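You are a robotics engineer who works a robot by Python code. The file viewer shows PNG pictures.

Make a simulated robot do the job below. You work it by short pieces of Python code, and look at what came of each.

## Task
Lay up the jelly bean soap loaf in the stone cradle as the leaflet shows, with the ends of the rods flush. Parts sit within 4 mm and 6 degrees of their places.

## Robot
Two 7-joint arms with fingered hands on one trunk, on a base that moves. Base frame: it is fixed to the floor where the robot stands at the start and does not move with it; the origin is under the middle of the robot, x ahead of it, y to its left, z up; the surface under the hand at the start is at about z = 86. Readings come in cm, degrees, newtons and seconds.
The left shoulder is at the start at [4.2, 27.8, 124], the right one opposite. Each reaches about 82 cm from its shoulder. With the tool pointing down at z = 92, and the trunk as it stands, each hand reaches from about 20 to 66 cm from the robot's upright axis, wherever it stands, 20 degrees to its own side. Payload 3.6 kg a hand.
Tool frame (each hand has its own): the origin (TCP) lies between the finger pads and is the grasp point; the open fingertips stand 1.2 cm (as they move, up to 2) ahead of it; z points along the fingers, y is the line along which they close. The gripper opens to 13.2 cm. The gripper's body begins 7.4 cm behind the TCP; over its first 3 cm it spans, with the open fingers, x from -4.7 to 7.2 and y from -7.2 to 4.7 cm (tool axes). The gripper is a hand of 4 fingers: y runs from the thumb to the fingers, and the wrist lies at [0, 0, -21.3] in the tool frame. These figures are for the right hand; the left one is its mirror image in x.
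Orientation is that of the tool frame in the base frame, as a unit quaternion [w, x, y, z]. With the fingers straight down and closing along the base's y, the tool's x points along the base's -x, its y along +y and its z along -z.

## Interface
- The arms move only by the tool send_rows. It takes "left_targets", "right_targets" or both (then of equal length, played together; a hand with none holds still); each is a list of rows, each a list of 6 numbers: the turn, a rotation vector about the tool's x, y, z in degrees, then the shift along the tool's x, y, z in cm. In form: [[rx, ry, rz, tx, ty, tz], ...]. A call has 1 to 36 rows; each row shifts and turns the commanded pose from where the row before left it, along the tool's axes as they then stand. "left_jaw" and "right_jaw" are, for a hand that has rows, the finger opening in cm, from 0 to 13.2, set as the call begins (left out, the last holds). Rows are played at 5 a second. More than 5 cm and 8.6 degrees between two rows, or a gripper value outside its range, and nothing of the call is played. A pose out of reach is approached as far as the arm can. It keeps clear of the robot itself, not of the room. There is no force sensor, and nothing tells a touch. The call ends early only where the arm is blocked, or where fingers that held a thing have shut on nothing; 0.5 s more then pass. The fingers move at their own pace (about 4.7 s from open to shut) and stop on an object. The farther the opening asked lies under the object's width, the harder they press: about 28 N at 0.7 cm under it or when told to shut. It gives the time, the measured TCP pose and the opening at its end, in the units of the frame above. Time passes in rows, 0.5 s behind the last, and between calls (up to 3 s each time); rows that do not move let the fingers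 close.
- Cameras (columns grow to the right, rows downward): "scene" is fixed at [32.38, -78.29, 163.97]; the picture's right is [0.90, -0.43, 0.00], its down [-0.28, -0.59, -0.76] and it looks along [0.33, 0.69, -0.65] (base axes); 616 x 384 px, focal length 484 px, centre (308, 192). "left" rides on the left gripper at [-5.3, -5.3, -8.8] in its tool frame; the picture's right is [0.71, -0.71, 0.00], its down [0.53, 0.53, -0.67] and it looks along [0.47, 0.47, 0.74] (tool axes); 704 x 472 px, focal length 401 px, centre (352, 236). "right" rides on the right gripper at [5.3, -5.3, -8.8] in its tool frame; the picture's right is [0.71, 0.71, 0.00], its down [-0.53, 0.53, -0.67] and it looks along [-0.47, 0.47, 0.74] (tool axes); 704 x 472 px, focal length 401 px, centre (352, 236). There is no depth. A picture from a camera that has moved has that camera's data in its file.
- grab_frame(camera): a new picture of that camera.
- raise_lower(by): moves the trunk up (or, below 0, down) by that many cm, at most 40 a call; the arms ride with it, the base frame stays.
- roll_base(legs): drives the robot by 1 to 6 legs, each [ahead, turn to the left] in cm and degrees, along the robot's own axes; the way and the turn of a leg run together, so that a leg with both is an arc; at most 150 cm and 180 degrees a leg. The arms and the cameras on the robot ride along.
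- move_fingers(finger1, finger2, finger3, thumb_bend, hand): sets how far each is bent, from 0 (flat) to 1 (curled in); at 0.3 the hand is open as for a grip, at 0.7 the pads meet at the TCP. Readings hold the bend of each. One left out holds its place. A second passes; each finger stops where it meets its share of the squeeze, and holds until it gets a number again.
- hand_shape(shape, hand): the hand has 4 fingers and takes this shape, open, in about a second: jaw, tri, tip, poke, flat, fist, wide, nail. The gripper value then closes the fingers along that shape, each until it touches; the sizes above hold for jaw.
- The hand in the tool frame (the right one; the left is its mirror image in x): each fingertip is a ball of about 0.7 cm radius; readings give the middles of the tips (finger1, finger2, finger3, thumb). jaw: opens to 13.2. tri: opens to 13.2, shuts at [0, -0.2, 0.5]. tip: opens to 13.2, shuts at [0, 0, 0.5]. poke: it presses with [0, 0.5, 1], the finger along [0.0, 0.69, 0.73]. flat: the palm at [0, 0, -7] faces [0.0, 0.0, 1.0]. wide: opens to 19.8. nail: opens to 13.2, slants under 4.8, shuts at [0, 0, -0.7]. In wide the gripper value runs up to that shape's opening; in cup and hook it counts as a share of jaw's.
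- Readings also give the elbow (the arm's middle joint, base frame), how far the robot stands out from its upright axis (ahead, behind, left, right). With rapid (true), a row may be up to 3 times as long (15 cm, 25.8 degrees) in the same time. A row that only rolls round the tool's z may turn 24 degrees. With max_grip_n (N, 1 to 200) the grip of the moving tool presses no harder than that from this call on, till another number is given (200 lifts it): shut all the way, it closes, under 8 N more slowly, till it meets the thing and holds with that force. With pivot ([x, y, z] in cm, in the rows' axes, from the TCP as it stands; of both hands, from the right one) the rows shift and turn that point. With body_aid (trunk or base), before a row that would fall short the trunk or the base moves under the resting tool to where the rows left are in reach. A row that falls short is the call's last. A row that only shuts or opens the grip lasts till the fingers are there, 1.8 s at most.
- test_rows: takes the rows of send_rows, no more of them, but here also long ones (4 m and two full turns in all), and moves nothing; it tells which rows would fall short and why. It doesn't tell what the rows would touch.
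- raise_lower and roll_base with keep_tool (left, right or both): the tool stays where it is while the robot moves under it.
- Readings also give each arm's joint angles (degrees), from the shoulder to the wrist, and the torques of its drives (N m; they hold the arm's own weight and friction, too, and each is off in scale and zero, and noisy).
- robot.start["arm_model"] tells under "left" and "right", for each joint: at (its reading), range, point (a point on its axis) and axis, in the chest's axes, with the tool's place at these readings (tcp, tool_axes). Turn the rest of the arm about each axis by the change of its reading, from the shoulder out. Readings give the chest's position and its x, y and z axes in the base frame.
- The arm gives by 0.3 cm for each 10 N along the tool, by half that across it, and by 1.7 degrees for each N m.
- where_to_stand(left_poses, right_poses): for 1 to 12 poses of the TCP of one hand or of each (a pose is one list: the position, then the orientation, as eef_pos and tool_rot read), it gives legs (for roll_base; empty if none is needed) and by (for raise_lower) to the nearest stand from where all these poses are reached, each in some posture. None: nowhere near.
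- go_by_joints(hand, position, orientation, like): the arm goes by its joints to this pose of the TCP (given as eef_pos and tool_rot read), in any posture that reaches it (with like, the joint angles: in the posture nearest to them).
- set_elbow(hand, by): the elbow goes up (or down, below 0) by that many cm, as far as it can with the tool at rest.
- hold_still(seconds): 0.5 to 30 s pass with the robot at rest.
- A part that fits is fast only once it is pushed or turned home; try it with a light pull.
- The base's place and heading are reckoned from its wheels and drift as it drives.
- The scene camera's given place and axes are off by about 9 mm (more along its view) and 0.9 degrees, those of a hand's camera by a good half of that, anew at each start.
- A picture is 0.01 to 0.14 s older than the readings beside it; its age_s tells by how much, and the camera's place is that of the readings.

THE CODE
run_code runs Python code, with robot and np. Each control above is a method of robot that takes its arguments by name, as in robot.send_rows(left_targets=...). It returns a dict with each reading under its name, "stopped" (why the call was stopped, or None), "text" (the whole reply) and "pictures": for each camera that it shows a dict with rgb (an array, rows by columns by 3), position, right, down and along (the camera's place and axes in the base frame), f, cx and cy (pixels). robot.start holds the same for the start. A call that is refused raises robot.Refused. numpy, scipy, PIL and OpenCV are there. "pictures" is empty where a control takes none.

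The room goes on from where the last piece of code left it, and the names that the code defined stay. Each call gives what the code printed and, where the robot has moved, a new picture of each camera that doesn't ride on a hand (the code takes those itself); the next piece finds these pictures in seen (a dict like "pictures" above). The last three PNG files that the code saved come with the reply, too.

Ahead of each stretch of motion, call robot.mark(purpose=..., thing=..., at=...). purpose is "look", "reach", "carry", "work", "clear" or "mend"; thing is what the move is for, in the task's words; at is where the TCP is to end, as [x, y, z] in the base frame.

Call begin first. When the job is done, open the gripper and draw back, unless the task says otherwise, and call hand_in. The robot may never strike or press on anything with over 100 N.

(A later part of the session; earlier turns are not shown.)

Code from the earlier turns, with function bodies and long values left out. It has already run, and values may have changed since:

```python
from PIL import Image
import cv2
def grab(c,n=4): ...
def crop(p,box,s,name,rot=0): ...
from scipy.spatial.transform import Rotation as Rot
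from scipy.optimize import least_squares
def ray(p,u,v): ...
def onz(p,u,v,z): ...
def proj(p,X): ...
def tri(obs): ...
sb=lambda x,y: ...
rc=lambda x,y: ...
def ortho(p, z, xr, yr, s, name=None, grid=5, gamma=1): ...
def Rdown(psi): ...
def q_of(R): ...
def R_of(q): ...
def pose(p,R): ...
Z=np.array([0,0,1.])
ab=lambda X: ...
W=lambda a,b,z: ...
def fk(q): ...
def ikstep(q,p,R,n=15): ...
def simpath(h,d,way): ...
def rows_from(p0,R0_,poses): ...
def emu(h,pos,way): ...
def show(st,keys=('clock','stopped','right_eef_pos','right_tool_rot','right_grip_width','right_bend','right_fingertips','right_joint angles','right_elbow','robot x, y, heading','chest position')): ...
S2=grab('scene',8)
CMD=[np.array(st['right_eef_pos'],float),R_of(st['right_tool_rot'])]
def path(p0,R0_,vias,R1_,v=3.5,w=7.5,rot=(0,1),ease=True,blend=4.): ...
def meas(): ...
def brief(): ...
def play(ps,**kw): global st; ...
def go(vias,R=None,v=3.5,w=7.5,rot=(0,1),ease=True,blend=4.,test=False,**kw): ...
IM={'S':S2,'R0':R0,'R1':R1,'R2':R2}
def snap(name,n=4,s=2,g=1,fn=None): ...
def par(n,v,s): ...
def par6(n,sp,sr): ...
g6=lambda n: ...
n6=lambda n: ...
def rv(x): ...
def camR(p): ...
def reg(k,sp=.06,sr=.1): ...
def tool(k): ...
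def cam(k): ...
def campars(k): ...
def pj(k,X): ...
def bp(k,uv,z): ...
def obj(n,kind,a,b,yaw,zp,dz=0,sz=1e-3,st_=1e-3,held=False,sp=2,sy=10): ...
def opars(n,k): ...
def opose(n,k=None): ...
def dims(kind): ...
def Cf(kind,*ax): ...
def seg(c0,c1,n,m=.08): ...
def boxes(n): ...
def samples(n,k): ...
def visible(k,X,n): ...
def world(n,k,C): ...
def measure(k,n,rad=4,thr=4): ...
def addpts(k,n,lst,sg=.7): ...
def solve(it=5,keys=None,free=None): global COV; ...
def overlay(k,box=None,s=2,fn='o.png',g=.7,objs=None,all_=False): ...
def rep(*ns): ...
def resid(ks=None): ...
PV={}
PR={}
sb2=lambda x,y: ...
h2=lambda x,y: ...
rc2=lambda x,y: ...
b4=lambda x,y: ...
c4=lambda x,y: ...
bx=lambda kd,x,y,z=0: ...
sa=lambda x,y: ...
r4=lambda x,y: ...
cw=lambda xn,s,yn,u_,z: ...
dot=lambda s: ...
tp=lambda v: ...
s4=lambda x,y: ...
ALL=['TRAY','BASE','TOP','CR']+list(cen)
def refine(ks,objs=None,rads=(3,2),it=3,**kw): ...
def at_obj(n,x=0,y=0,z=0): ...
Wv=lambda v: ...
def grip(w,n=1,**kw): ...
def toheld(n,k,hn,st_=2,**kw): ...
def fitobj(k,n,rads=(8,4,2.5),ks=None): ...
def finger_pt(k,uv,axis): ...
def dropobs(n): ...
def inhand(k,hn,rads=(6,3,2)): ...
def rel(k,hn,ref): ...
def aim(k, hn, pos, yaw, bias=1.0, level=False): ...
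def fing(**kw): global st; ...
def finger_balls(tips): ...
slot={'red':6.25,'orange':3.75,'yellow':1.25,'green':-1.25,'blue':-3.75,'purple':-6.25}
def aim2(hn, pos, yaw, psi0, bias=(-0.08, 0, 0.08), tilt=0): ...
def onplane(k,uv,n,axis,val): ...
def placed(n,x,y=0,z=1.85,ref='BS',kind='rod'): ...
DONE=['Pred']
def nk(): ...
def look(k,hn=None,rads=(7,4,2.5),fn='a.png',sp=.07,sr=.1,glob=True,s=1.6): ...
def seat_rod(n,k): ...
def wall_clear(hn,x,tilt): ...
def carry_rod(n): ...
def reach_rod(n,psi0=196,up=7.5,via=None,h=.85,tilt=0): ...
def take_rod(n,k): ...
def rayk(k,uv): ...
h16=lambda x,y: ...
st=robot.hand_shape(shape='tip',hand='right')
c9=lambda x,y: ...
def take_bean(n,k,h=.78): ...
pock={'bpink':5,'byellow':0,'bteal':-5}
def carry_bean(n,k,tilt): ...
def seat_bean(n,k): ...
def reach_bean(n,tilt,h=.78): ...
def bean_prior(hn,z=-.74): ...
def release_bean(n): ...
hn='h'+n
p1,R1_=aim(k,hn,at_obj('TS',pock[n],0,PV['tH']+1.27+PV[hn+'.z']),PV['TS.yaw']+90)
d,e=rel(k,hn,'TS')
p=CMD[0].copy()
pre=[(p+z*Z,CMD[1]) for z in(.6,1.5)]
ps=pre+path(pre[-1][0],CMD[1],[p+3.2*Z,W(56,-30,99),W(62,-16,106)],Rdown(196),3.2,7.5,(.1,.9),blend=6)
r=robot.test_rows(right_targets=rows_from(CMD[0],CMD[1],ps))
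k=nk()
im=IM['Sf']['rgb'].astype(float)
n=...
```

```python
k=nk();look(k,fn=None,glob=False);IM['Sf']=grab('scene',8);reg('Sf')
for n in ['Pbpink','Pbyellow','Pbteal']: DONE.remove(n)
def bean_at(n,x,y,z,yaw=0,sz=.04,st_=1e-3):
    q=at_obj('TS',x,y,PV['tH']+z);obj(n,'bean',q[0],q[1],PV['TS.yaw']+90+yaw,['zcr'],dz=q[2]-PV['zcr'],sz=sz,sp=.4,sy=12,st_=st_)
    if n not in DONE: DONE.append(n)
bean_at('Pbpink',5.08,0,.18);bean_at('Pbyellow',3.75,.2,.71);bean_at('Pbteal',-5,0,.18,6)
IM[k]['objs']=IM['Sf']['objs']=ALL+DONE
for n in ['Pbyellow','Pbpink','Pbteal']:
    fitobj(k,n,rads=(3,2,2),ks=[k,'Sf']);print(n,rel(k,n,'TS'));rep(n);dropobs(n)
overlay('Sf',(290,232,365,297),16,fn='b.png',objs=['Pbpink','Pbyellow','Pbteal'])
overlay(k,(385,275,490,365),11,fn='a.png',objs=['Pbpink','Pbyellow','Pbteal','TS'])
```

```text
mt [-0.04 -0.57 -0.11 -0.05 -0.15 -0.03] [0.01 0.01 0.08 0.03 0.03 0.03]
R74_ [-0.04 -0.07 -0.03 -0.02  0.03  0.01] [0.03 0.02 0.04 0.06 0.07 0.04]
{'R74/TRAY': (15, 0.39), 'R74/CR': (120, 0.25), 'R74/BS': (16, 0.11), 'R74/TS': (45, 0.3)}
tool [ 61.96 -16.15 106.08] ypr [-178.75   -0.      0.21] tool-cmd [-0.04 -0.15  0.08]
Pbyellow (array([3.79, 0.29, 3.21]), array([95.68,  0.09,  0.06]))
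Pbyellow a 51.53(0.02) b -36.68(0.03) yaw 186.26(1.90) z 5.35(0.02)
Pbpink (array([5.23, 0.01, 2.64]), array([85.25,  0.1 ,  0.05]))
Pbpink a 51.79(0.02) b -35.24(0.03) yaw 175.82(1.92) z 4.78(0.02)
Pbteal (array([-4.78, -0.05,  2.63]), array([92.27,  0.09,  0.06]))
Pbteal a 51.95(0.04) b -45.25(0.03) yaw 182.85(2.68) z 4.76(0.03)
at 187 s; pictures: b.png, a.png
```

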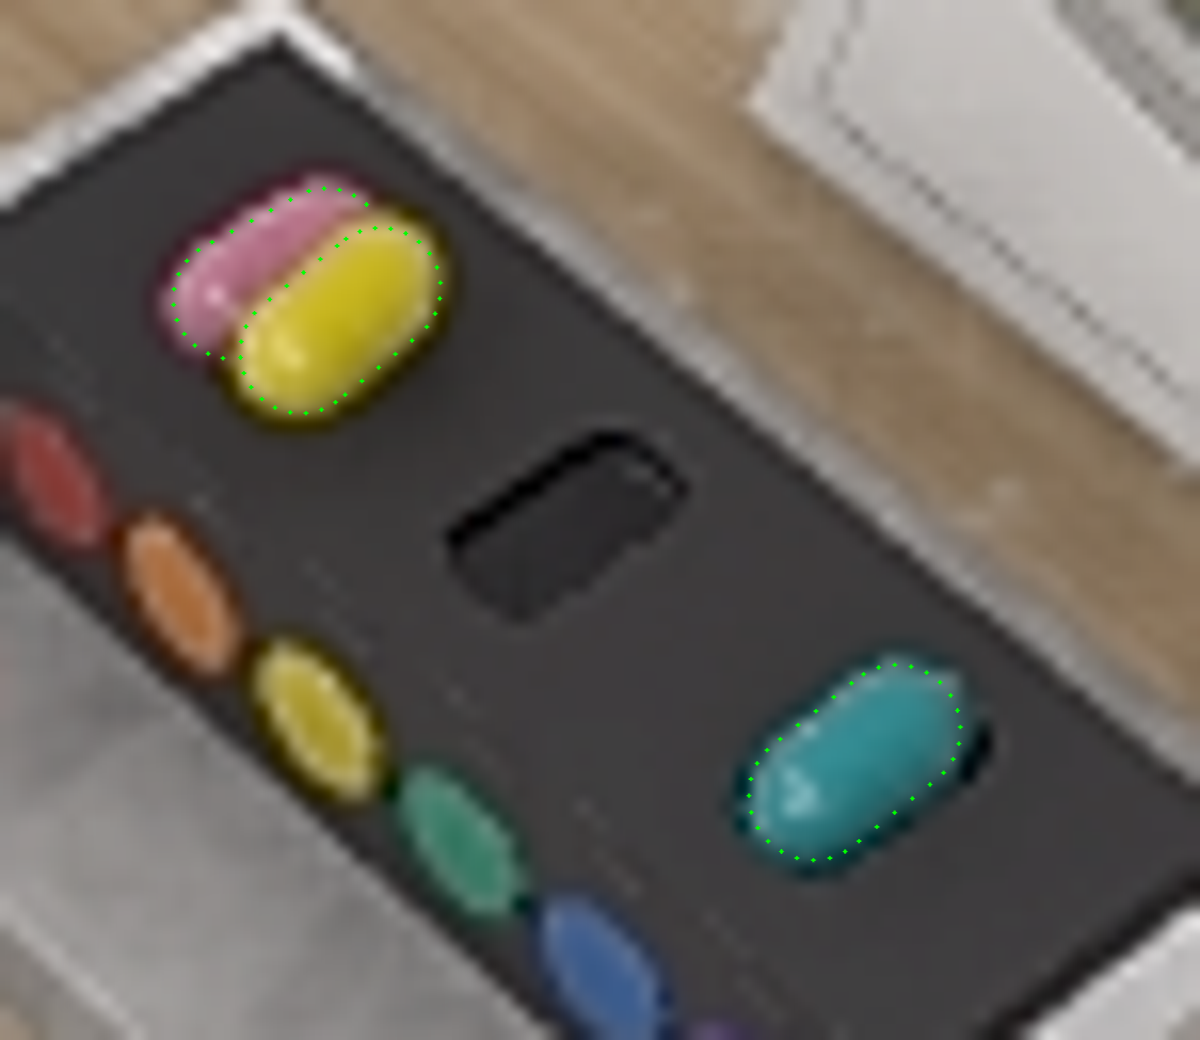

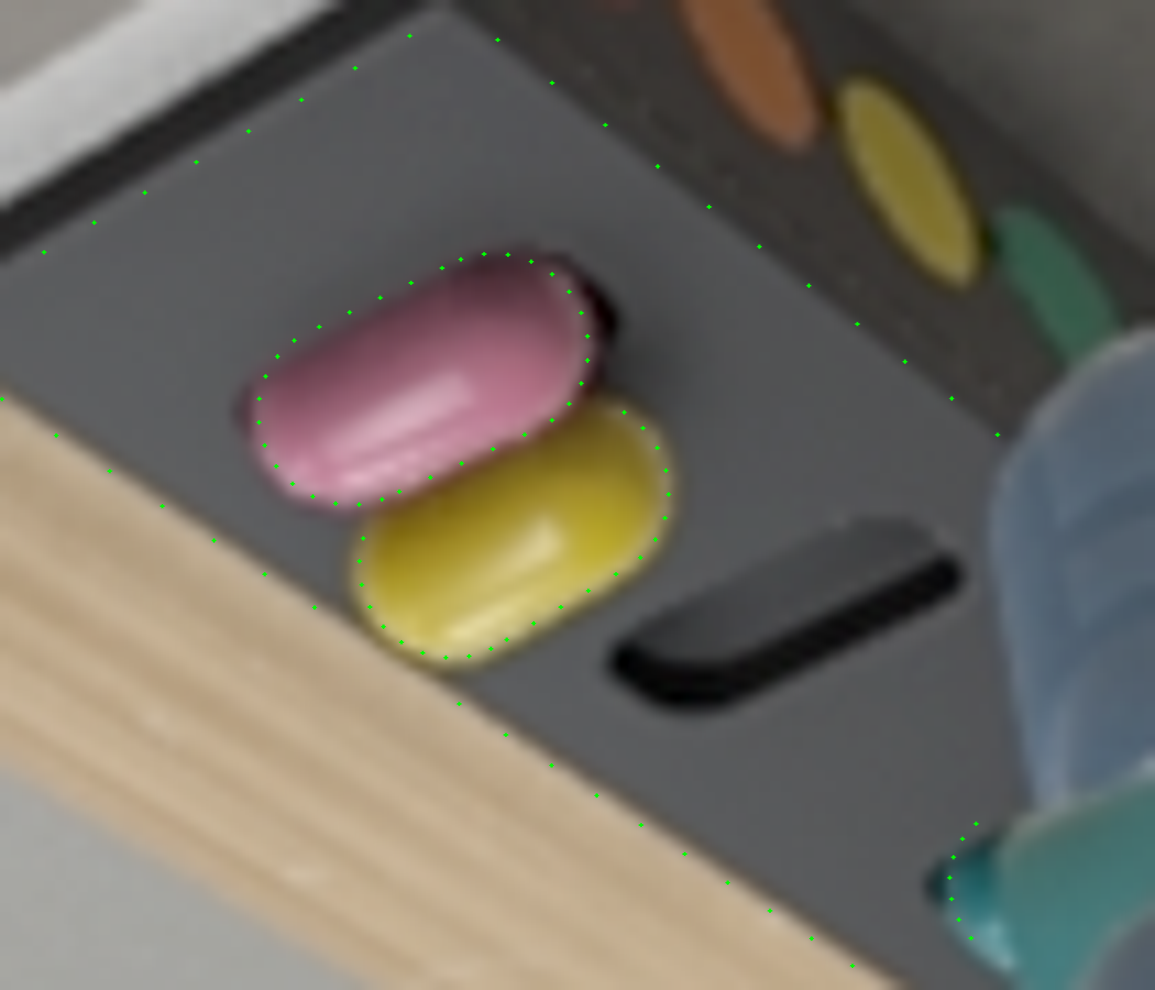

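```python
R=Rdown(PV['Pbyellow.yaw']-180+105-1)*Rot.from_euler('y',5,degrees=True)
g=Wv(at_obj('Pbyellow')+[0,.08,-.1])-R.apply([0,0,.7])
ps=path(CMD[0],CMD[1],[W(56,-29,99),g+3.4*Z,g+2.4*Z],R,2.6,7.5,(0,.85),blend=5)
r=robot.test_rows(right_targets=rows_from(CMD[0],CMD[1],ps+[(g,R)]));print(len(ps),r['text'])
if 'every row is in reach' in r:
    robot.mark(purpose='mend',thing='yellow jelly bean',at=g.tolist())
    play(ps,right_jaw=4.1)
    k=nk();look(k,fn=None,glob=False)
    for n in ['Pbyellow','Pbpink','Pbteal']:
        fitobj(k,n,rads=(6,3,2),ks=[k,'R74']);print(n,rel(k,n,'TS'));rep(n);dropobs(n)
    overlay(k,fn='a.png')
```

```text
17 every row is in reach
right fingertips at the last pose, as now bent (base frame): [[62.7, -30.9, 95.9], [52.6, -24.6, 93.6], [56.2, -13.6, 93.7], [66.2, -19.5, 93.6]]
t 190.8 stop None | ab [ 51.67 -36.54  96.35] ypr [110.8    4.64  -0.14] | meas-cmd [ 0.15  0.   -0.03] [ 0.38 -0.    0.55] | w 4.0
   q [4.5, 143.4, -86.5, 135.0, -60.5, 10.3, 13.3] elbow [ 44.07 -32.19 145.72] tq [0.09, 10.36, 0.86, -1.39, -0.03, 0.08, -0.06] 
   tips [[9.19, 0.01, -0.61], [-0.02, 2.72, 0.4], [-9.25, -0.05, -0.57], [0.06, -2.59, 0.48]] [0.08, 0.58, 0.09, 0.58]
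mt [-0.04 -0.57 -0.11 -0.05 -0.15 -0.03] [0.01 0.01 0.08 0.03 0.03 0.03]
R75_ [-0.08 -0.03  0.14  0.05 -0.04 -0.03] [0.01 0.01 0.01 0.07 0.06 0.05]
{'R75/TRAY': (5, 0.17), 'R75/CR': (43, 0.29), 'R75/BS': (12, 0.22), 'R75/TS': (45, 0.41)}
tool [ 51.59 -36.59  96.42] ypr [95.69  4.7  -0.07] tool-cmd [ 0.06 -0.05  0.04]
Pbyellow (array([3.76, 0.33, 3.21]), array([97.4 ,  0.08,  0.07]))
Pbyellow a 51.49(0.01) b -36.71(0.01) yaw 187.97(0.70) z 5.35(0.02)
Pbpink (array([5.18, 0.08, 2.61]), array([85.03,  0.1 ,  0.05]))
Pbpink a 51.72(0.02) b -35.29(0.02) yaw 175.60(1.93) z 4.75(0.02)
Pbteal (array([-4.84,  0.01,  2.61]), array([91.07,  0.09,  0.06]))
Pbteal a 51.89(0.02) b -45.30(0.02) yaw 181.65(1.49) z 4.74(0.03)
at 191 s; pictures: scene, a.png
```

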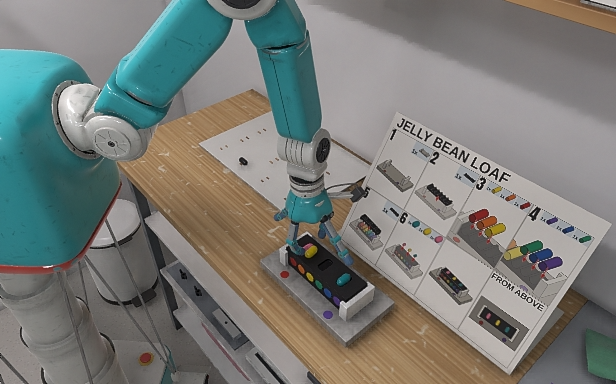

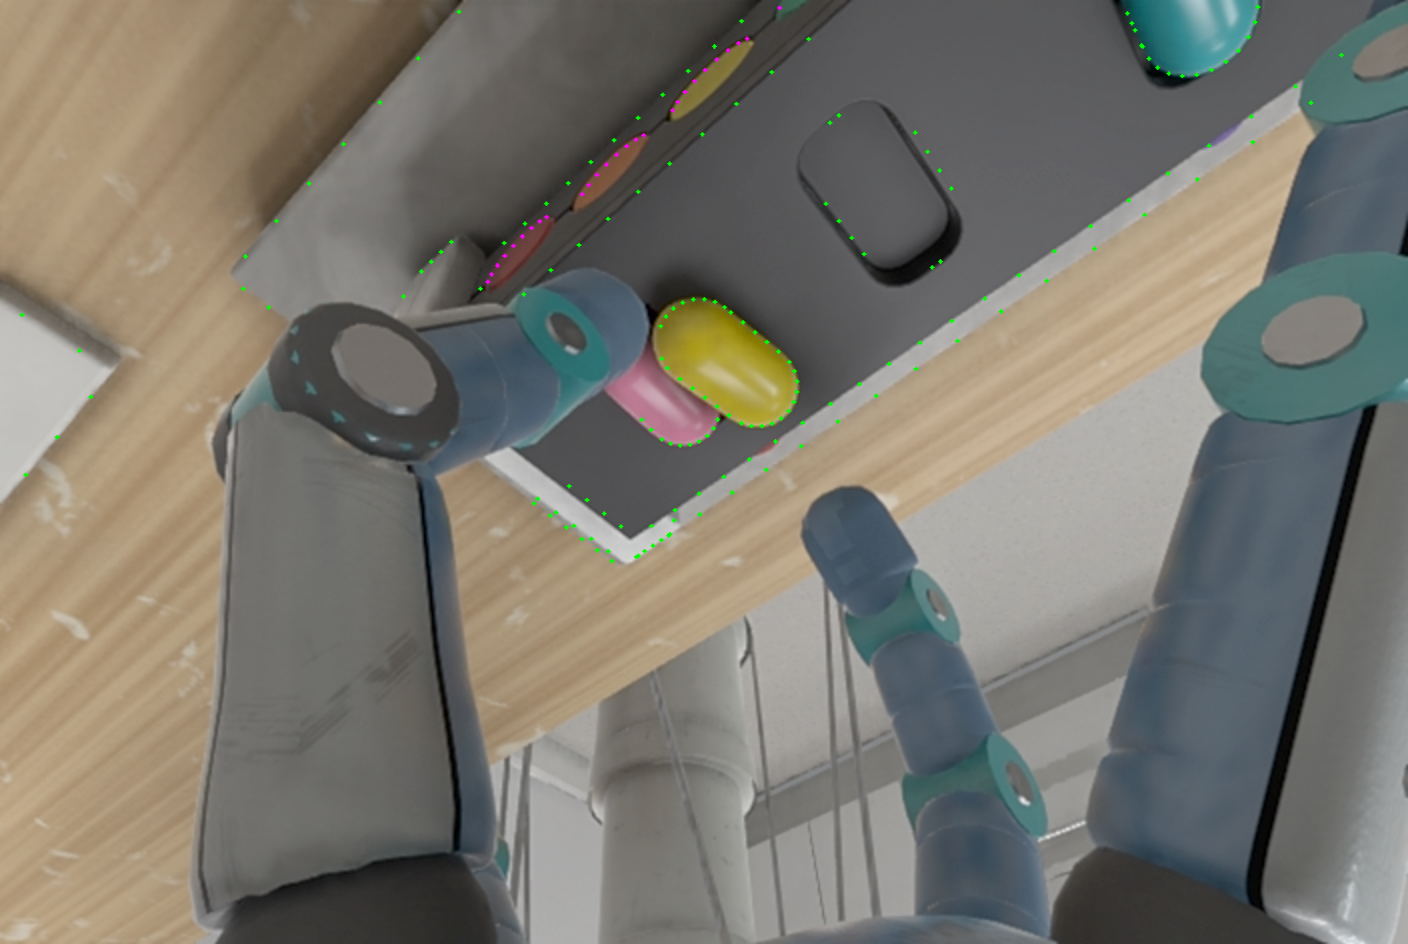

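```python
Rt,tt=tool(k);dy=PV['Pbyellow.yaw']-90-95.69-.2
R=Rot.from_euler('z',dy,degrees=True)*CMD[1]
g=Wv(at_obj('Pbyellow')-Rt@[0,0,.7]-np.array([.05,-.06,.16]))
play([(g+z*Z,R) for z in(1.7,1.0,.45,.12,0)],max_grip_n=5)
k=nk();look(k,fn=None,glob=False);fitobj(k,'Pbyellow',rads=(4,2),ks=[k,'R75','R74']);dropobs('Pbyellow');rep('Pbyellow')
toheld('Pbyellow',k,'hby',st_=4);rep('hby');overlay(k,fn='b.png',s=1.6)
if abs(PV['hby.a'])<.13 and abs(PV['hby.z']+.7)<.15:
    grip(1.5,2);DONE.remove('Pbyellow');PR['hby.z']=(PV['hby.z'],.04)
    k=nk();look(k,'hby',glob=False)
```

```text
t 191.9 stop None | ab [ 51.66 -36.59  94.07] ypr [112.52   4.89  -0.1 ] | meas-cmd [0.23 0.   0.15] [ 0.14 -0.05  0.19] | w 4.0
   q [-8.3, 139.1, -78.6, 134.0, -64.2, 2.4, 18.0] elbow [ 47.47 -31.51 143.9 ] tq [2.28, 9.82, -0.56, -0.93, 0.04, 0.09, -0.1] 
   tips [[9.19, 0.01, -0.61], [-0.02, 2.72, 0.4], [-9.25, -0.05, -0.57], [0.06, -2.59, 0.48]] [0.08, 0.58, 0.09, 0.58]
mt [-0.04 -0.57 -0.11 -0.05 -0.15 -0.03] [0.01 0.01 0.08 0.03 0.03 0.03]
R76_ [-0.07 -0.01  0.06 -0.09 -0.02 -0.06] [0.01 0.01 0.01 0.07 0.08 0.06]
{'R76/CR': (22, 0.19), 'R76/BS': (7, 0.54), 'R76/TS': (36, 0.22)}
tool [ 51.53 -36.62  94.09] ypr [97.3   4.79 -0.16] tool-cmd [ 0.1  -0.03  0.17]
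Pbyellow a 51.51(0.01) b -36.71(0.01) yaw 188.61(0.47) z 5.37(0.02)
hby a -0.02(0.00) b 0.04(0.00) yaw 91.31(0.00) z -0.69(0.00) p 0.00(0.00)
t 193.3 stop None | ab [ 51.64 -36.59  94.02] ypr [112.52   4.89  -0.1 ] | meas-cmd [0.21 0.   0.1 ] [ 0.14 -0.05  0.19] | w 3.31
   q [-8.6, 139.0, -78.5, 134.0, -64.2, 2.2, 18.1] elbow [ 47.51 -31.14 143.84] tq [0.51, 10.34, -0.43, -0.79, 0.05, 0.06, -0.07] 
   tips [[8.61, 0.02, -0.06], [-0.04, 2.04, 0.49], [-8.66, 0.0, -0.13], [0.02, -1.89, 0.4]] [0.15, 0.63, 0.15, 0.6]
mt [-0.04 -0.57 -0.11 -0.05 -0.15 -0.03] [0.01 0.01 0.08 0.03 0.03 0.03]
R77_ [-0.03 -0.02  0.02 -0.05 -0.04 -0.01] [0.01 0.01 0.01 0.07 0.08 0.06]
{'R77/CR': (23, 0.45), 'R77/BS': (11, 0.42), 'R77/TS': (38, 0.46)}
inhand 21 0.38 hby a 0.02(0.02) b 0.06(0.04) yaw 90.09(1.59) z -0.67(0.04) p -4.68(2.45)
tool [ 51.52 -36.64  94.02] ypr [97.37  4.71 -0.13] tool-cmd [ 0.09 -0.04  0.1 ]
at 193 s; pictures: scene, b.png, a.png
```

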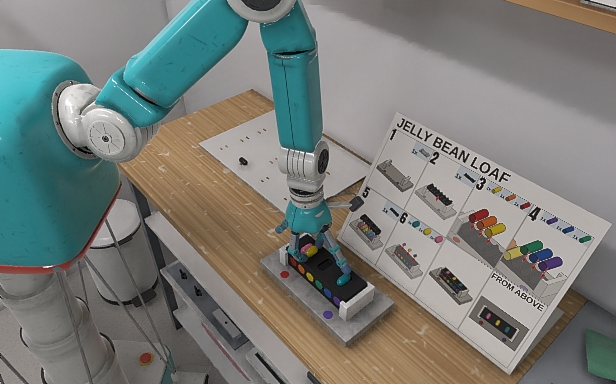

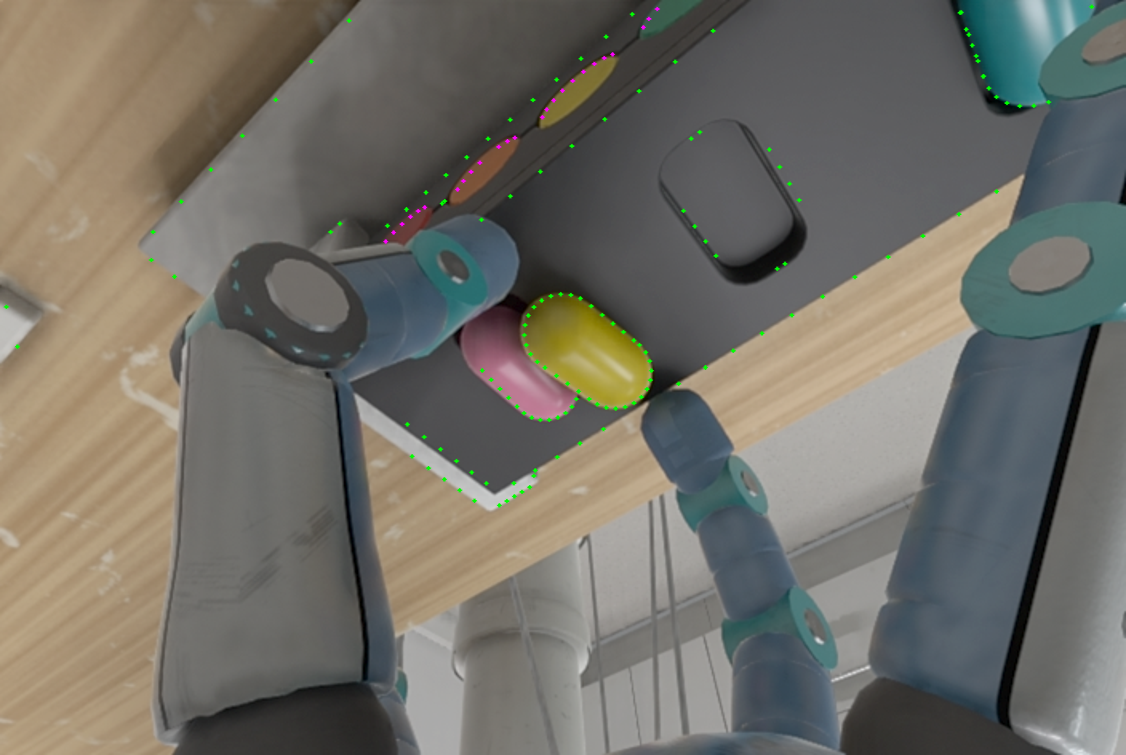

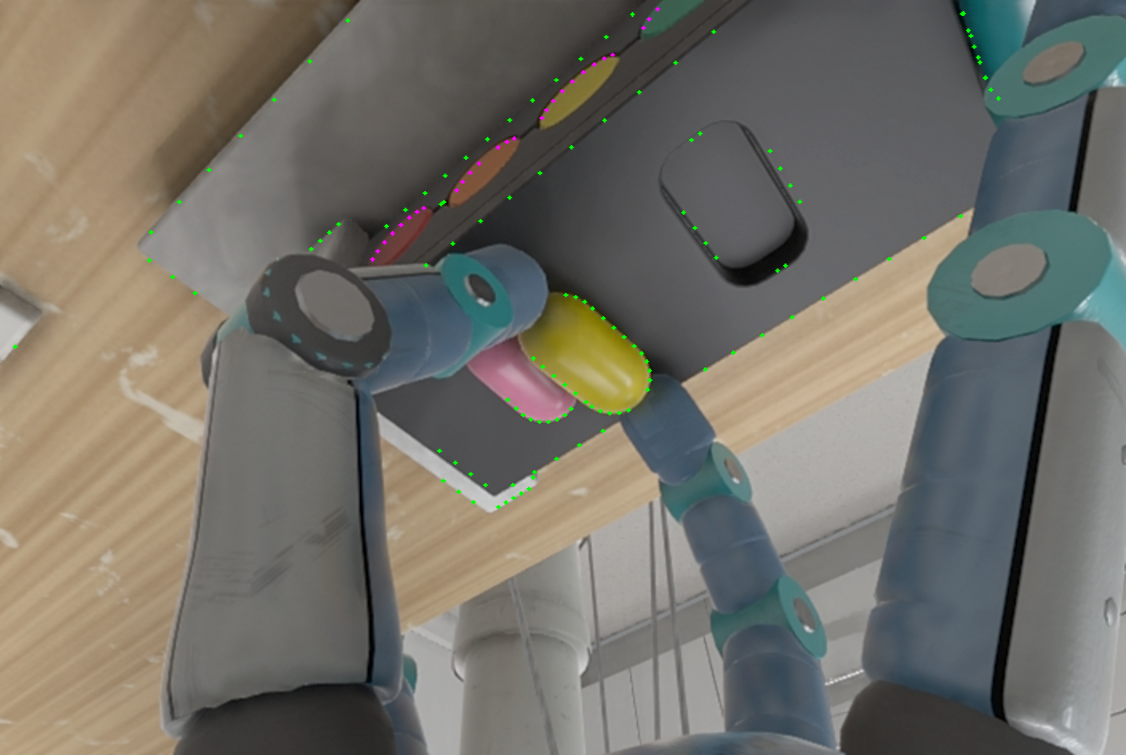

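```python
PV['hby.yaw']=90.7
p1,R1_=aim2('hby',at_obj('TS',0,0,PV['tH']+1.45),PV['TS.yaw']+90,105.6,bias=(.07,-.06,.1),tilt=.5)
p=CMD[0].copy()
robot.mark(purpose='mend',thing='yellow jelly bean',at=(p1-.7*Z).tolist())
ps=path(p,CMD[1],[p+1.3*Z,p1+.5*Z,p1],R1_,.8,2,(.25,.9),blend=1)
r=robot.test_rows(right_targets=rows_from(CMD[0],CMD[1],ps));print(len(ps),r['text'])
if 'every row is in reach' in r:
    play(ps)
    k=nk();look(k,'hby',glob=False,fn=None);print(rel(k,'hby','TS'))
    for n in ['Pbpink','Pbteal']:
        fitobj(k,n,rads=(6,3,2));print(n,rel(k,n,'TS'));rep(n);dropobs(n)
    overlay(k,fn='a.png')
```

```text
9 every row is in reach
right fingertips at the last pose, as now bent (base frame): [[63.0, -33.9, 94.9], [58.8, -26.2, 94.3], [58.5, -17.3, 94.7], [62.6, -25.1, 94.3]]
t 195.5 stop None | ab [ 51.97 -40.46  94.75] ypr [105.11   0.59  -0.17] | meas-cmd [ 0.13 -0.04  0.16] [-0.05 -0.19  0.24] | w 2.86
   q [26.2, 140.0, -107.3, 125.0, -49.8, 17.8, -2.2] elbow [ 41.42 -37.34 143.06] tq [-1.13, 9.54, 1.29, -1.66, 0.01, 0.06, -0.08] 
   tips [[8.61, 0.02, -0.06], [0.01, 2.09, 0.51], [-8.66, 0.0, -0.13], [0.03, -1.87, 0.4]] [0.15, 0.62, 0.15, 0.61]
mt [-0.04 -0.57 -0.11 -0.05 -0.15 -0.03] [0.01 0.01 0.08 0.03 0.03 0.03]
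R78_ [-0.09 -0.06 -0.06  0.01 -0.02 -0.14] [0.01 0.01 0.01 0.07 0.08 0.04]
{'R78/TRAY': (7, 0.64), 'R78/CR': (16, 0.32), 'R78/BS': (5, 1.22), 'R78/TS': (44, 0.11)}
inhand 25 0.22 hby a -0.04(0.02) b 0.04(0.03) yaw 90.67(1.54) z -0.66(0.04) p -3.00(2.29)
tool [ 51.9  -40.61  94.66] ypr [89.94  0.65 -0.05] tool-cmd [ 0.06 -0.19  0.06]
(array([-0.19, -0.01,  3.83]), array([90.  , -2.86,  0.71]))
Pbpink (array([4.92, 0.12, 2.6 ]), array([79.4 ,  0.1 ,  0.04]))
Pbpink a 51.69(0.03) b -35.54(0.05) yaw 169.97(2.92) z 4.73(0.04)
Pbteal (array([-4.95, -0.03,  2.69]), array([91.06,  0.09,  0.06]))
Pbteal a 51.93(0.02) b -45.42(0.00) yaw 181.64(0.41) z 4.81(0.03)
at 196 s; pictures: scene, a.png
```

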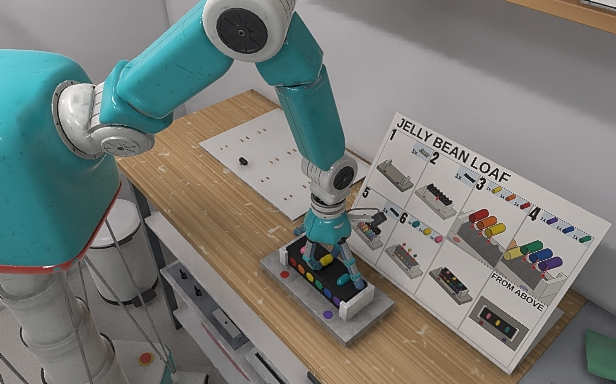

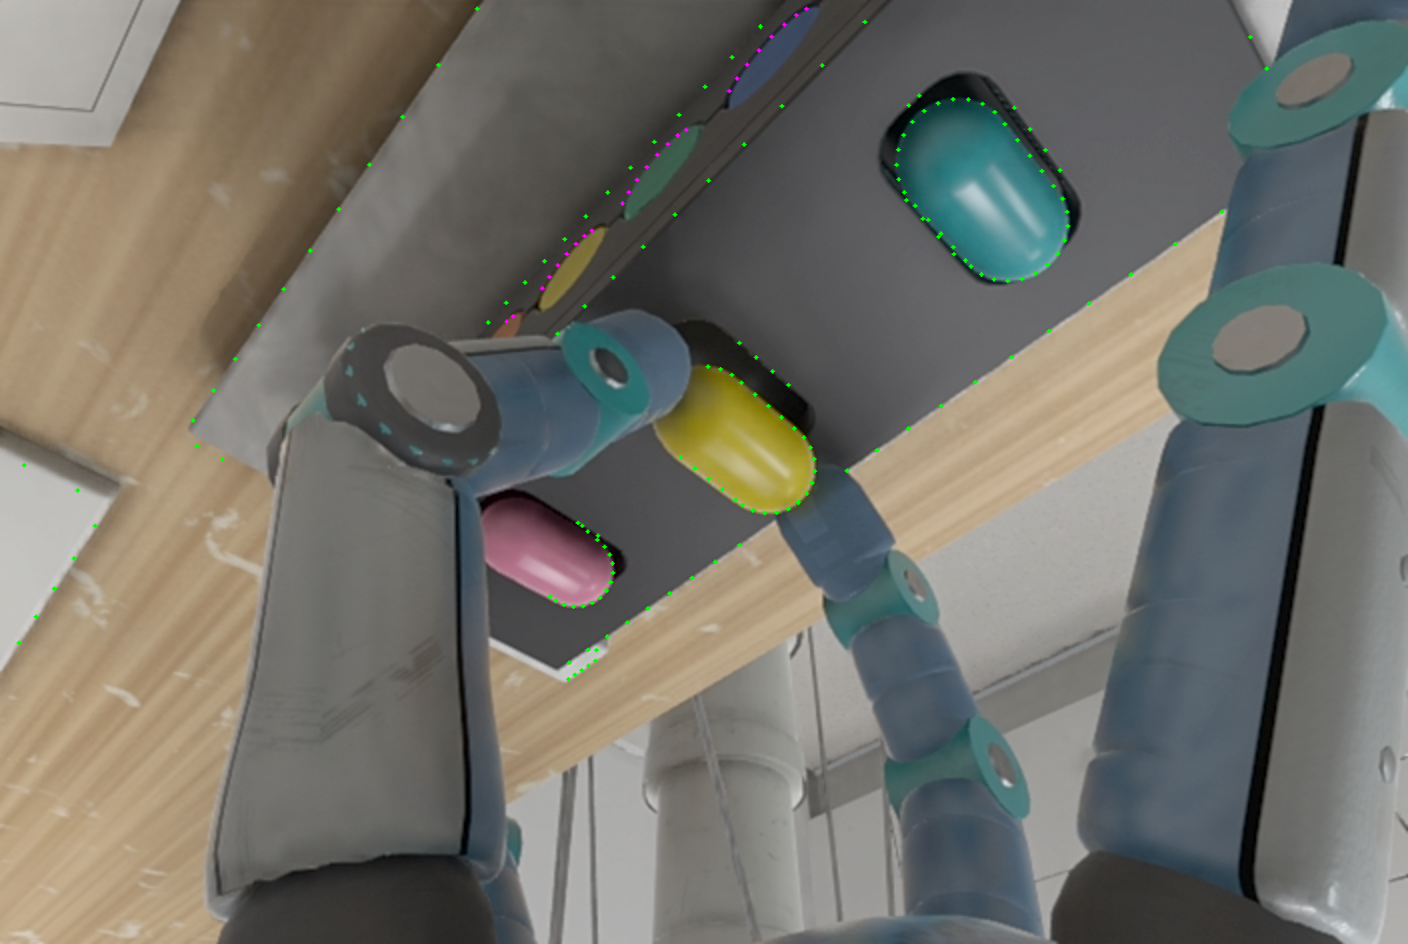

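```python
p1,R1_=aim(k,'hby',at_obj('TS',-.02,0,PV['tH']+.6),PV['TS.yaw']+90)
play([(p1+z*Z,R1_) for z in(.55,.3,.1,0)])
k=nk();look(k,'hby',fn='b.png',s=1.3,glob=False);d,e=rel(k,'hby','TS');print(d,e)
if abs(d[0])<.13 and abs(d[1])<.17:
    robot.mark(purpose='clear',thing='yellow jelly bean',at=(CMD[0]+3*Z).tolist())
    play([(CMD[0]+.06*Z,CMD[1])],right_jaw=4.0)
    bean_at('Pbyellow',0,0,.2)
    k=nk();look(k,fn=None,glob=False)
    for n in ['Pbyellow','Pbpink','Pbteal']:
        fitobj(k,n,rads=(6,3,2));print(n,rel(k,n,'TS'));rep(n);dropobs(n)
    overlay(k,fn='a.png')
```

```text
t 196.5 stop None | ab [ 51.98 -40.2   93.92] ypr [105.11   0.59  -0.17] | meas-cmd [0.15 0.05 0.14] [-0.05 -0.19  0.25] | w 2.91
   q [25.0, 138.5, -106.9, 125.1, -50.4, 16.0, -1.1] elbow [ 42.03 -37.26 142.83] tq [-1.57, 9.22, 1.63, -1.49, 0.03, 0.01, -0.1] 
   tips [[8.61, 0.02, -0.06], [0.01, 2.09, 0.51], [-8.66, 0.0, -0.13], [0.03, -1.87, 0.4]] [0.15, 0.62, 0.15, 0.61]
mt [-0.04 -0.57 -0.11 -0.05 -0.15 -0.03] [0.01 0.01 0.08 0.03 0.03 0.03]
R79_ [-0.09 -0.17  0.01  0.01 -0.07 -0.15] [0.01 0.01 0.01 0.07 0.08 0.04]
{'R79/TRAY': (7, 0.44), 'R79/CR': (17, 0.34), 'R79/BS': (6, 1.03), 'R79/TS': (45, 0.14)}
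inhand 25 0.27 hby a -0.04(0.02) b 0.03(0.03) yaw 90.51(1.54) z -0.66(0.04) p -3.37(2.30)
tool [ 51.86 -40.4   93.95] ypr [89.9   0.65 -0.03] tool-cmd [ 0.03 -0.15  0.18]
[0.02 0.03 3.13] [89.8  -3.25  0.7 ]
t 197.8 stop None | ab [ 51.94 -40.34  94.03] ypr [105.11   0.57  -0.01] | meas-cmd [ 0.11 -0.08  0.19] [-0.07 -0.02  0.25] | w 4.01
   q [24.9, 138.4, -106.7, 125.1, -50.4, 16.0, -1.0] elbow [ 42.05 -37.32 142.32] tq [-1.35, 9.59, 1.02, -0.91, 0.08, 0.27, -0.07] 
   tips [[8.66, 0.01, -0.21], [-0.04, 2.56, 0.47], [-8.64, -0.03, -0.23], [-0.03, -2.47, 0.4]] [0.16, 0.59, 0.16, 0.58]
mt [-0.04 -0.57 -0.11 -0.05 -0.15 -0.03] [0.01 0.01 0.08 0.03 0.03 0.03]
R80_ [-0.03 -0.12 -0.11  0.01 -0.   -0.24] [0.01 0.01 0.01 0.07 0.07 0.04]
{'R80/TRAY': (7, 1.01), 'R80/CR': (15, 0.44), 'R80/BS': (7, 0.2), 'R80/TS': (45, 0.1)}
tool [ 51.93 -40.39  93.91] ypr [90.    0.66  0.02] tool-cmd [ 0.1  -0.13  0.07]
Pbyellow (array([-0.01, -0.14,  2.68]), array([91.89,  0.09,  0.06]))
Pbyellow a 51.99(0.02) b -40.48(0.02) yaw 182.47(0.60) z 4.81(0.03)
Pbpink (array([5.  , 0.12, 2.6 ]), array([84.82,  0.1 ,  0.05]))
Pbpink a 51.68(0.03) b -35.47(0.04) yaw 175.40(1.13) z 4.73(0.04)
Pbteal (array([-4.94, -0.03,  2.68]), array([91.13,  0.09,  0.06]))
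Pbteal a 51.94(0.02) b -45.41(0.00) yaw 181.71(0.38) z 4.81(0.03)
at 198 s; pictures: scene, b.png, a.png
```

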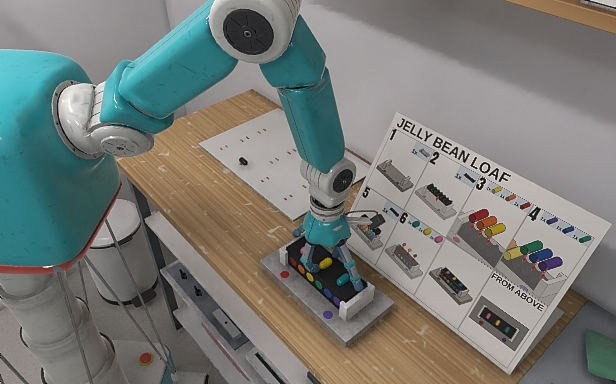

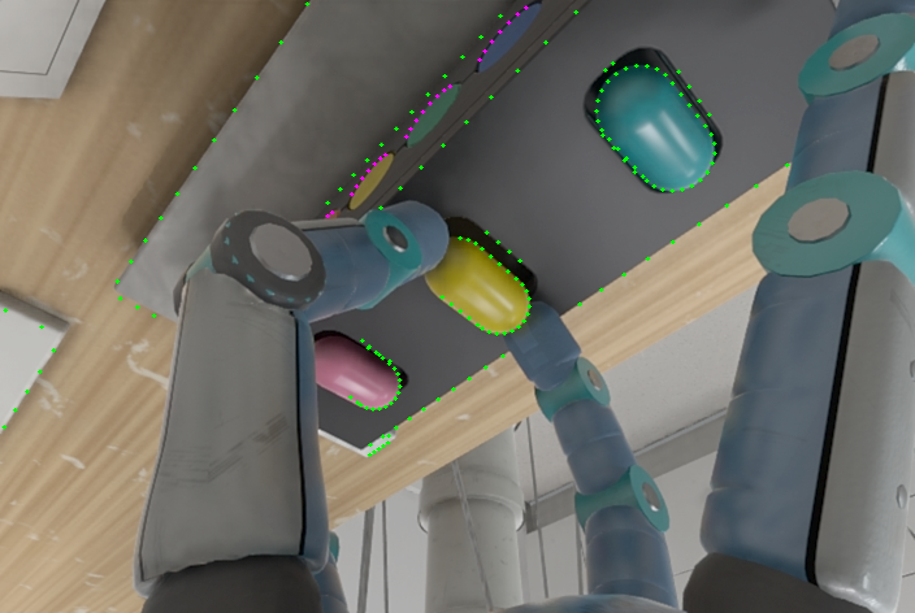

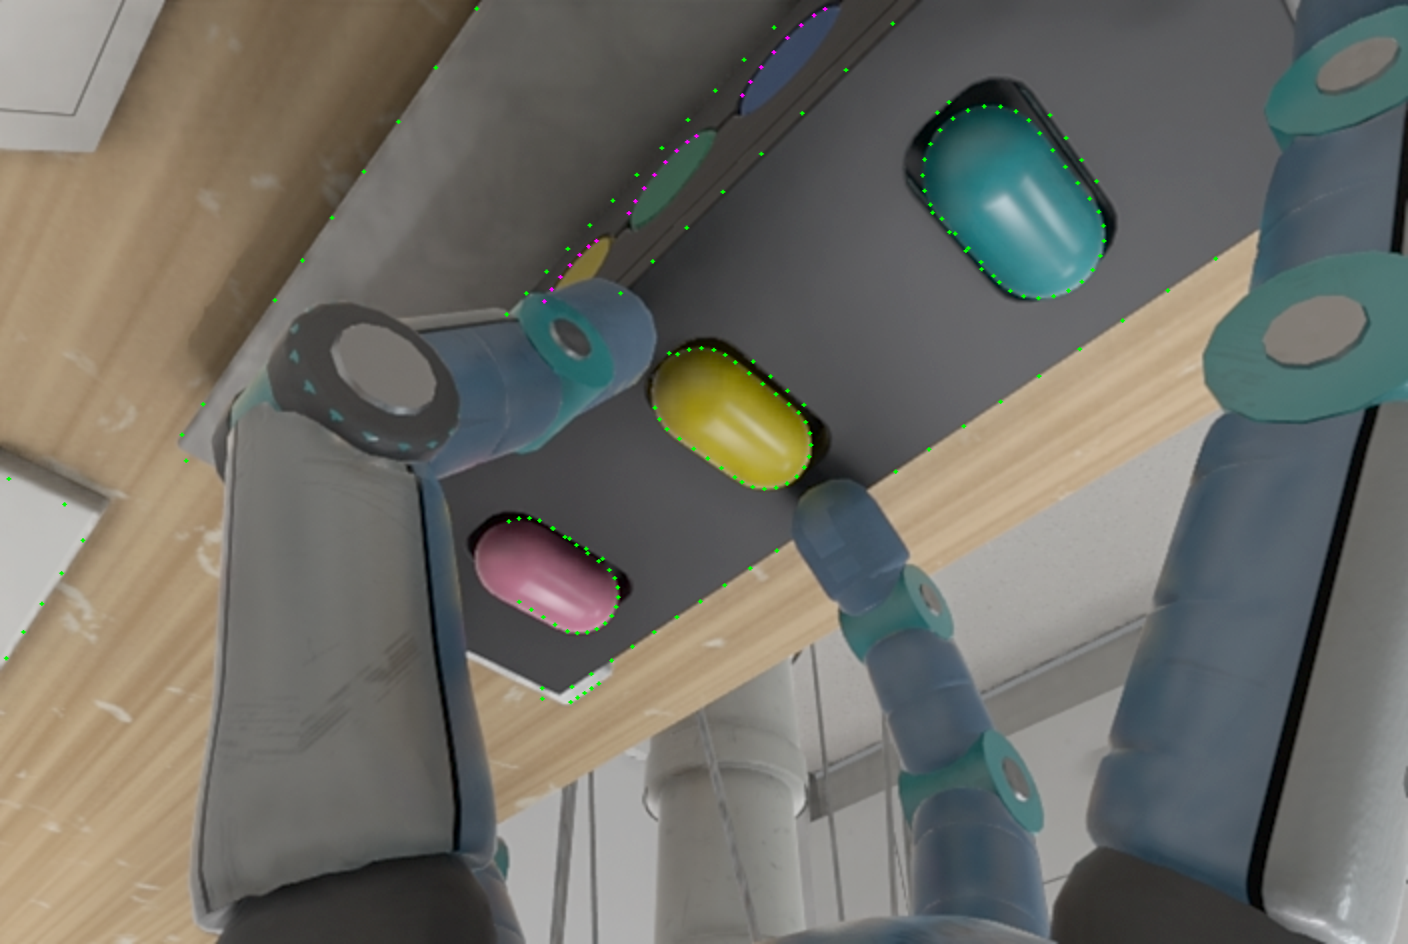

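```python
def bean_contour_fit(k,n,z=None,fn=None):
    p=IM[k];c=pj(k,at_obj(n));r=70;u0,v0=int(c[0])-r,int(c[1])-r;u0=max(u0,0);v0=max(v0,0);S=6
    pt=cv2.resize(p['F'][v0:v0+2*r,u0:u0+2*r],None,fx=S,fy=S,interpolation=cv2.INTER_CUBIC)
    ch=(pt-pt.mean(2,keepdims=True))/(pt.mean(2,keepdims=True)+25);cc=((c-[u0,v0])*S).astype(int)
    c0=np.median(ch[cc[1]-40:cc[1]+40,cc[0]-40:cc[0]+40].reshape(-1,3),0);w=(ch@c0)/(c0@c0)
    out=[]
    for th in(.45,.55,.65):
        cs,_=cv2.findContours((w>th).astype(np.uint8),cv2.RETR_EXTERNAL,cv2.CHAIN_APPROX_NONE)
        ct=[x for x in cs if cv2.pointPolygonTest(x,(float(cc[0]),float(cc[1])),False)>0][0][::3,0]
        uv=(ct+.5)/S+[u0,v0];R,t=cam(k);Ro,to=opose('TS');o=Ro.T@(t-to)
        D=np.c_[(uv-[p['cx'],p['cy']])/p['f'],np.ones(len(uv))]@R.T@Ro;D/=np.linalg.norm(D,axis=1)[:,None]
        def res(x):
            a=np.radians(x[2]);P=np.array([x[0],x[1],z or PV['tH']+.22])+np.linspace(-.5,.5,41)[:,None]*x[4]*np.array([np.cos(a),np.sin(a),0])-o
            return np.linalg.norm(np.cross(D[:,None],P[None]),axis=2).min(1)-x[3]
        x0=rel(k,n,'TS')[0];s=least_squares(res,[x0[0],x0[1],90,.7,1.4],loss='cauchy',f_scale=.015);out.append(np.r_[s.x,np.median(np.abs(s.fun))*10])
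        if fn and th==.55:
            im=np.clip(pt*1.5,0,255).astype(np.uint8)
            for q in ct[::2]: cv2.circle(im,tuple(int(v) for v in q),1,(0,255,0),-1)
            Image.fromarray(im).save(fn)
    print(k,n);print(np.array(out))
bean_contour_fit(k,'Pbpink',fn='a.png');bean_contour_fit('R74','Pbpink',fn='b.png');bean_contour_fit(k,'Pbyellow');bean_contour_fit(k,'Pbteal');bean_contour_fit('R66','Pbpink')
```

```text
R80 Pbpink
[[ 5.07  0.06 91.25  0.77  1.46  0.11]
 [ 5.06  0.08 90.18  0.75  1.43  0.15]
 [ 5.05  0.07 89.64  0.71  1.47  0.14]]
R74 Pbpink
[[ 4.14  0.38 87.65  1.39  0.9   0.88]
 [ 5.    0.08 86.91  0.78  1.56  1.04]
 [ 4.5   0.24 88.84  1.11  0.99  1.33]]
R80 Pbyellow
[[ 0.01 -0.1  91.42  0.77  1.38  0.1 ]
 [ 0.   -0.09 91.23  0.76  1.36  0.08]
 [-0.   -0.08 91.46  0.75  1.36  0.06]]
R80 Pbteal
[[-4.93 -0.01 91.47  0.79  1.39  0.09]
 [-4.93 -0.01 91.19  0.78  1.39  0.08]
 [-4.93 -0.01 90.93  0.78  1.38  0.07]]
R66 Pbpink
[[ 5.06 -0.07 89.29  0.82  1.45  0.11]
 [ 5.07 -0.03 89.4   0.81  1.38  0.1 ]
 [ 5.07 -0.01 89.56  0.8   1.35  0.07]]
at 198 s; pictures: a.png, b.png
```

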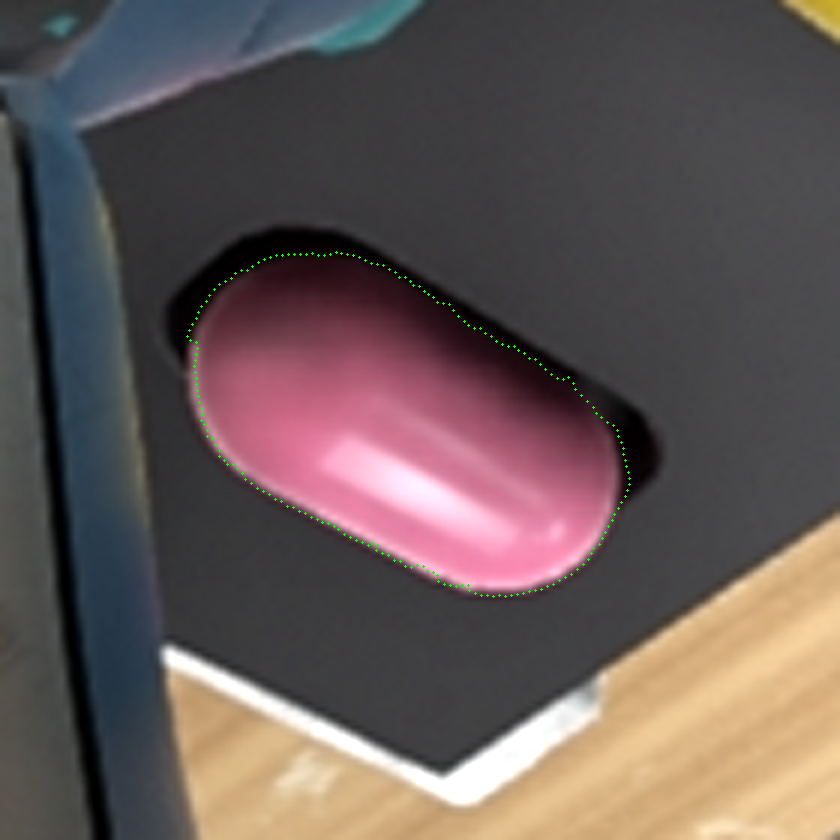

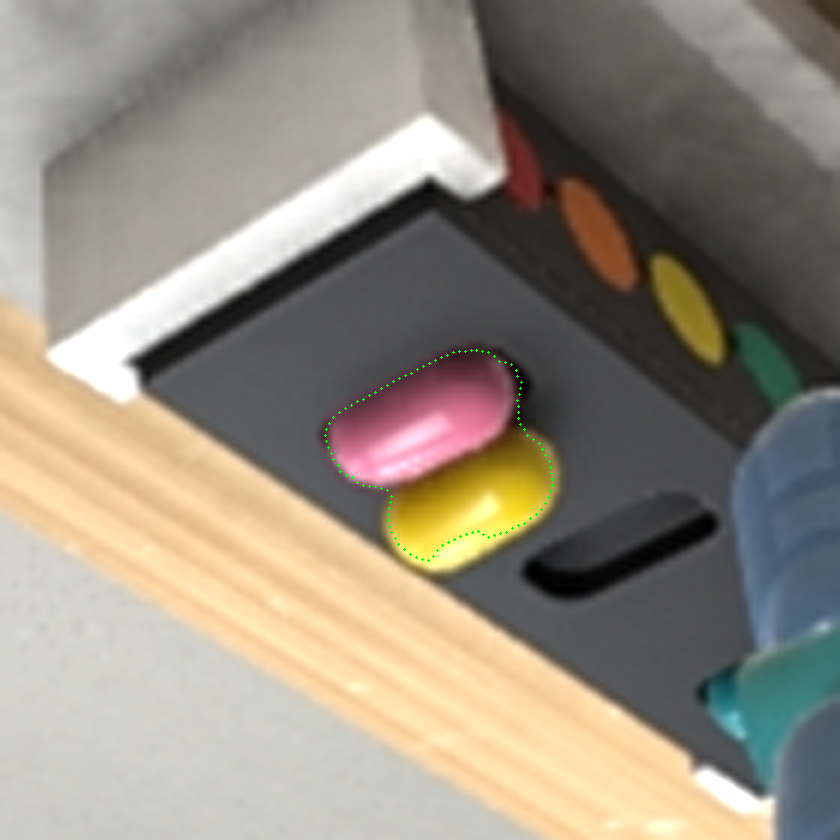

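```python
robot.mark(purpose='clear',thing='jelly bean soap loaf',at=W(62,-16,105).tolist())
p=CMD[0].copy()
ps=path(p,CMD[1],[p+3.0*Z],CMD[1],1.0)
r=robot.test_rows(right_targets=rows_from(CMD[0],CMD[1],ps));print(r['text'])
play(ps)
k=nk();look(k,fn='a.png',glob=False)
bean_contour_fit(k,'Pbyellow')
ps=path(CMD[0],CMD[1],[W(56,-30,99),W(62,-16,105)],Rdown(105),3.2,7.5,(.1,.9),blend=6)
r=robot.test_rows(right_targets=rows_from(CMD[0],CMD[1],ps));print(r['text'])
if 'every row is in reach' in r and st['right_eef_pos'][2]>96.6:
    play(ps,right_jaw=13.2)
    IM['Sf']=grab('scene',8);reg('Sf');IM['Sf']['objs']=ALL+DONE
    overlay('Sf',(260,220,400,350),9,fn='b.png',objs=['CR','TS','BS','Pbpink','Pbyellow','Pbteal'])
    dd=np.abs(IM['Sf']['rgb'].astype(int)-S2['rgb']).sum(2);Image.fromarray(np.clip(dd*2,0,255).astype(np.uint8)).resize((1232,768)).save('c.png')
```

```text
every row is in reach
right fingertips at the last pose, as now bent (base frame): [[62.9, -33.8, 97.2], [58.2, -26.2, 96.4], [58.4, -17.2, 97.1], [63.1, -24.9, 96.5]]
t 199.1 stop None | ab [ 51.92 -40.31  96.95] ypr [105.11   0.5   -0.1 ] | meas-cmd [ 0.09 -0.06  0.11] [ 0.02 -0.09  0.25] | w 4.0
   q [28.7, 144.7, -106.4, 126.2, -51.1, 22.6, -1.4] elbow [ 38.93 -37.42 144.43] tq [-1.91, 9.76, 2.49, -1.89, 0.09, 0.08, -0.08] 
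   tips [[9.49, 0.02, -0.8], [0.02, 2.69, 0.58], [-9.49, 0.01, -0.83], [-0.08, -2.6, 0.49]] [0.06, 0.58, 0.06, 0.58]
mt [-0.04 -0.57 -0.11 -0.05 -0.15 -0.03] [0.01 0.01 0.08 0.03 0.03 0.03]
R81_ [-0.02 -0.03 -0.07  0.07 -0.08 -0.1 ] [0.01 0.01 0.01 0.06 0.06 0.03]
{'R81/TRAY': (11, 0.16), 'R81/CR': (49, 0.47), 'R81/BS': (13, 0.32), 'R81/TS': (53, 0.79)}
tool [ 51.89 -40.33  96.85] ypr [89.99  0.5  -0.09] tool-cmd [ 0.06 -0.07  0.02]
R81 Pbyellow
[[ 0.12 -0.13 91.55  0.77  1.49  0.08]
 [ 0.11 -0.12 91.07  0.75  1.49  0.09]
 [ 0.1  -0.15 91.06  0.74  1.39  0.07]]
every row is in reach
right fingertips at the last pose, as now bent (base frame): [[66.5, -8.6, 105.9], [61.4, -0.2, 104.6], [61.5, 9.7, 106.0], [66.5, 1.2, 104.6]]
t 201.9 stop None | ab [ 61.95 -15.91 105.33] ypr [105.11   0.     0.  ] | meas-cmd [-0.05  0.09  0.33] [-0.    0.    0.11] | w 13.06
   q [13.1, 135.0, -38.0, 126.4, -58.8, 51.6, 53.8] elbow [ 46.08 -33.66 143.35] tq [5.46, 9.93, 4.16, -2.05, 0.04, -0.01, -0.09] 
   tips [[9.49, 0.02, -0.8], [-0.02, 7.32, 0.51], [-9.49, 0.01, -0.83], [0.03, -7.23, 0.57]] [0.06, 0.3, 0.06, 0.3]
at 202 s; pictures: scene, a.png, b.png, c.png
```

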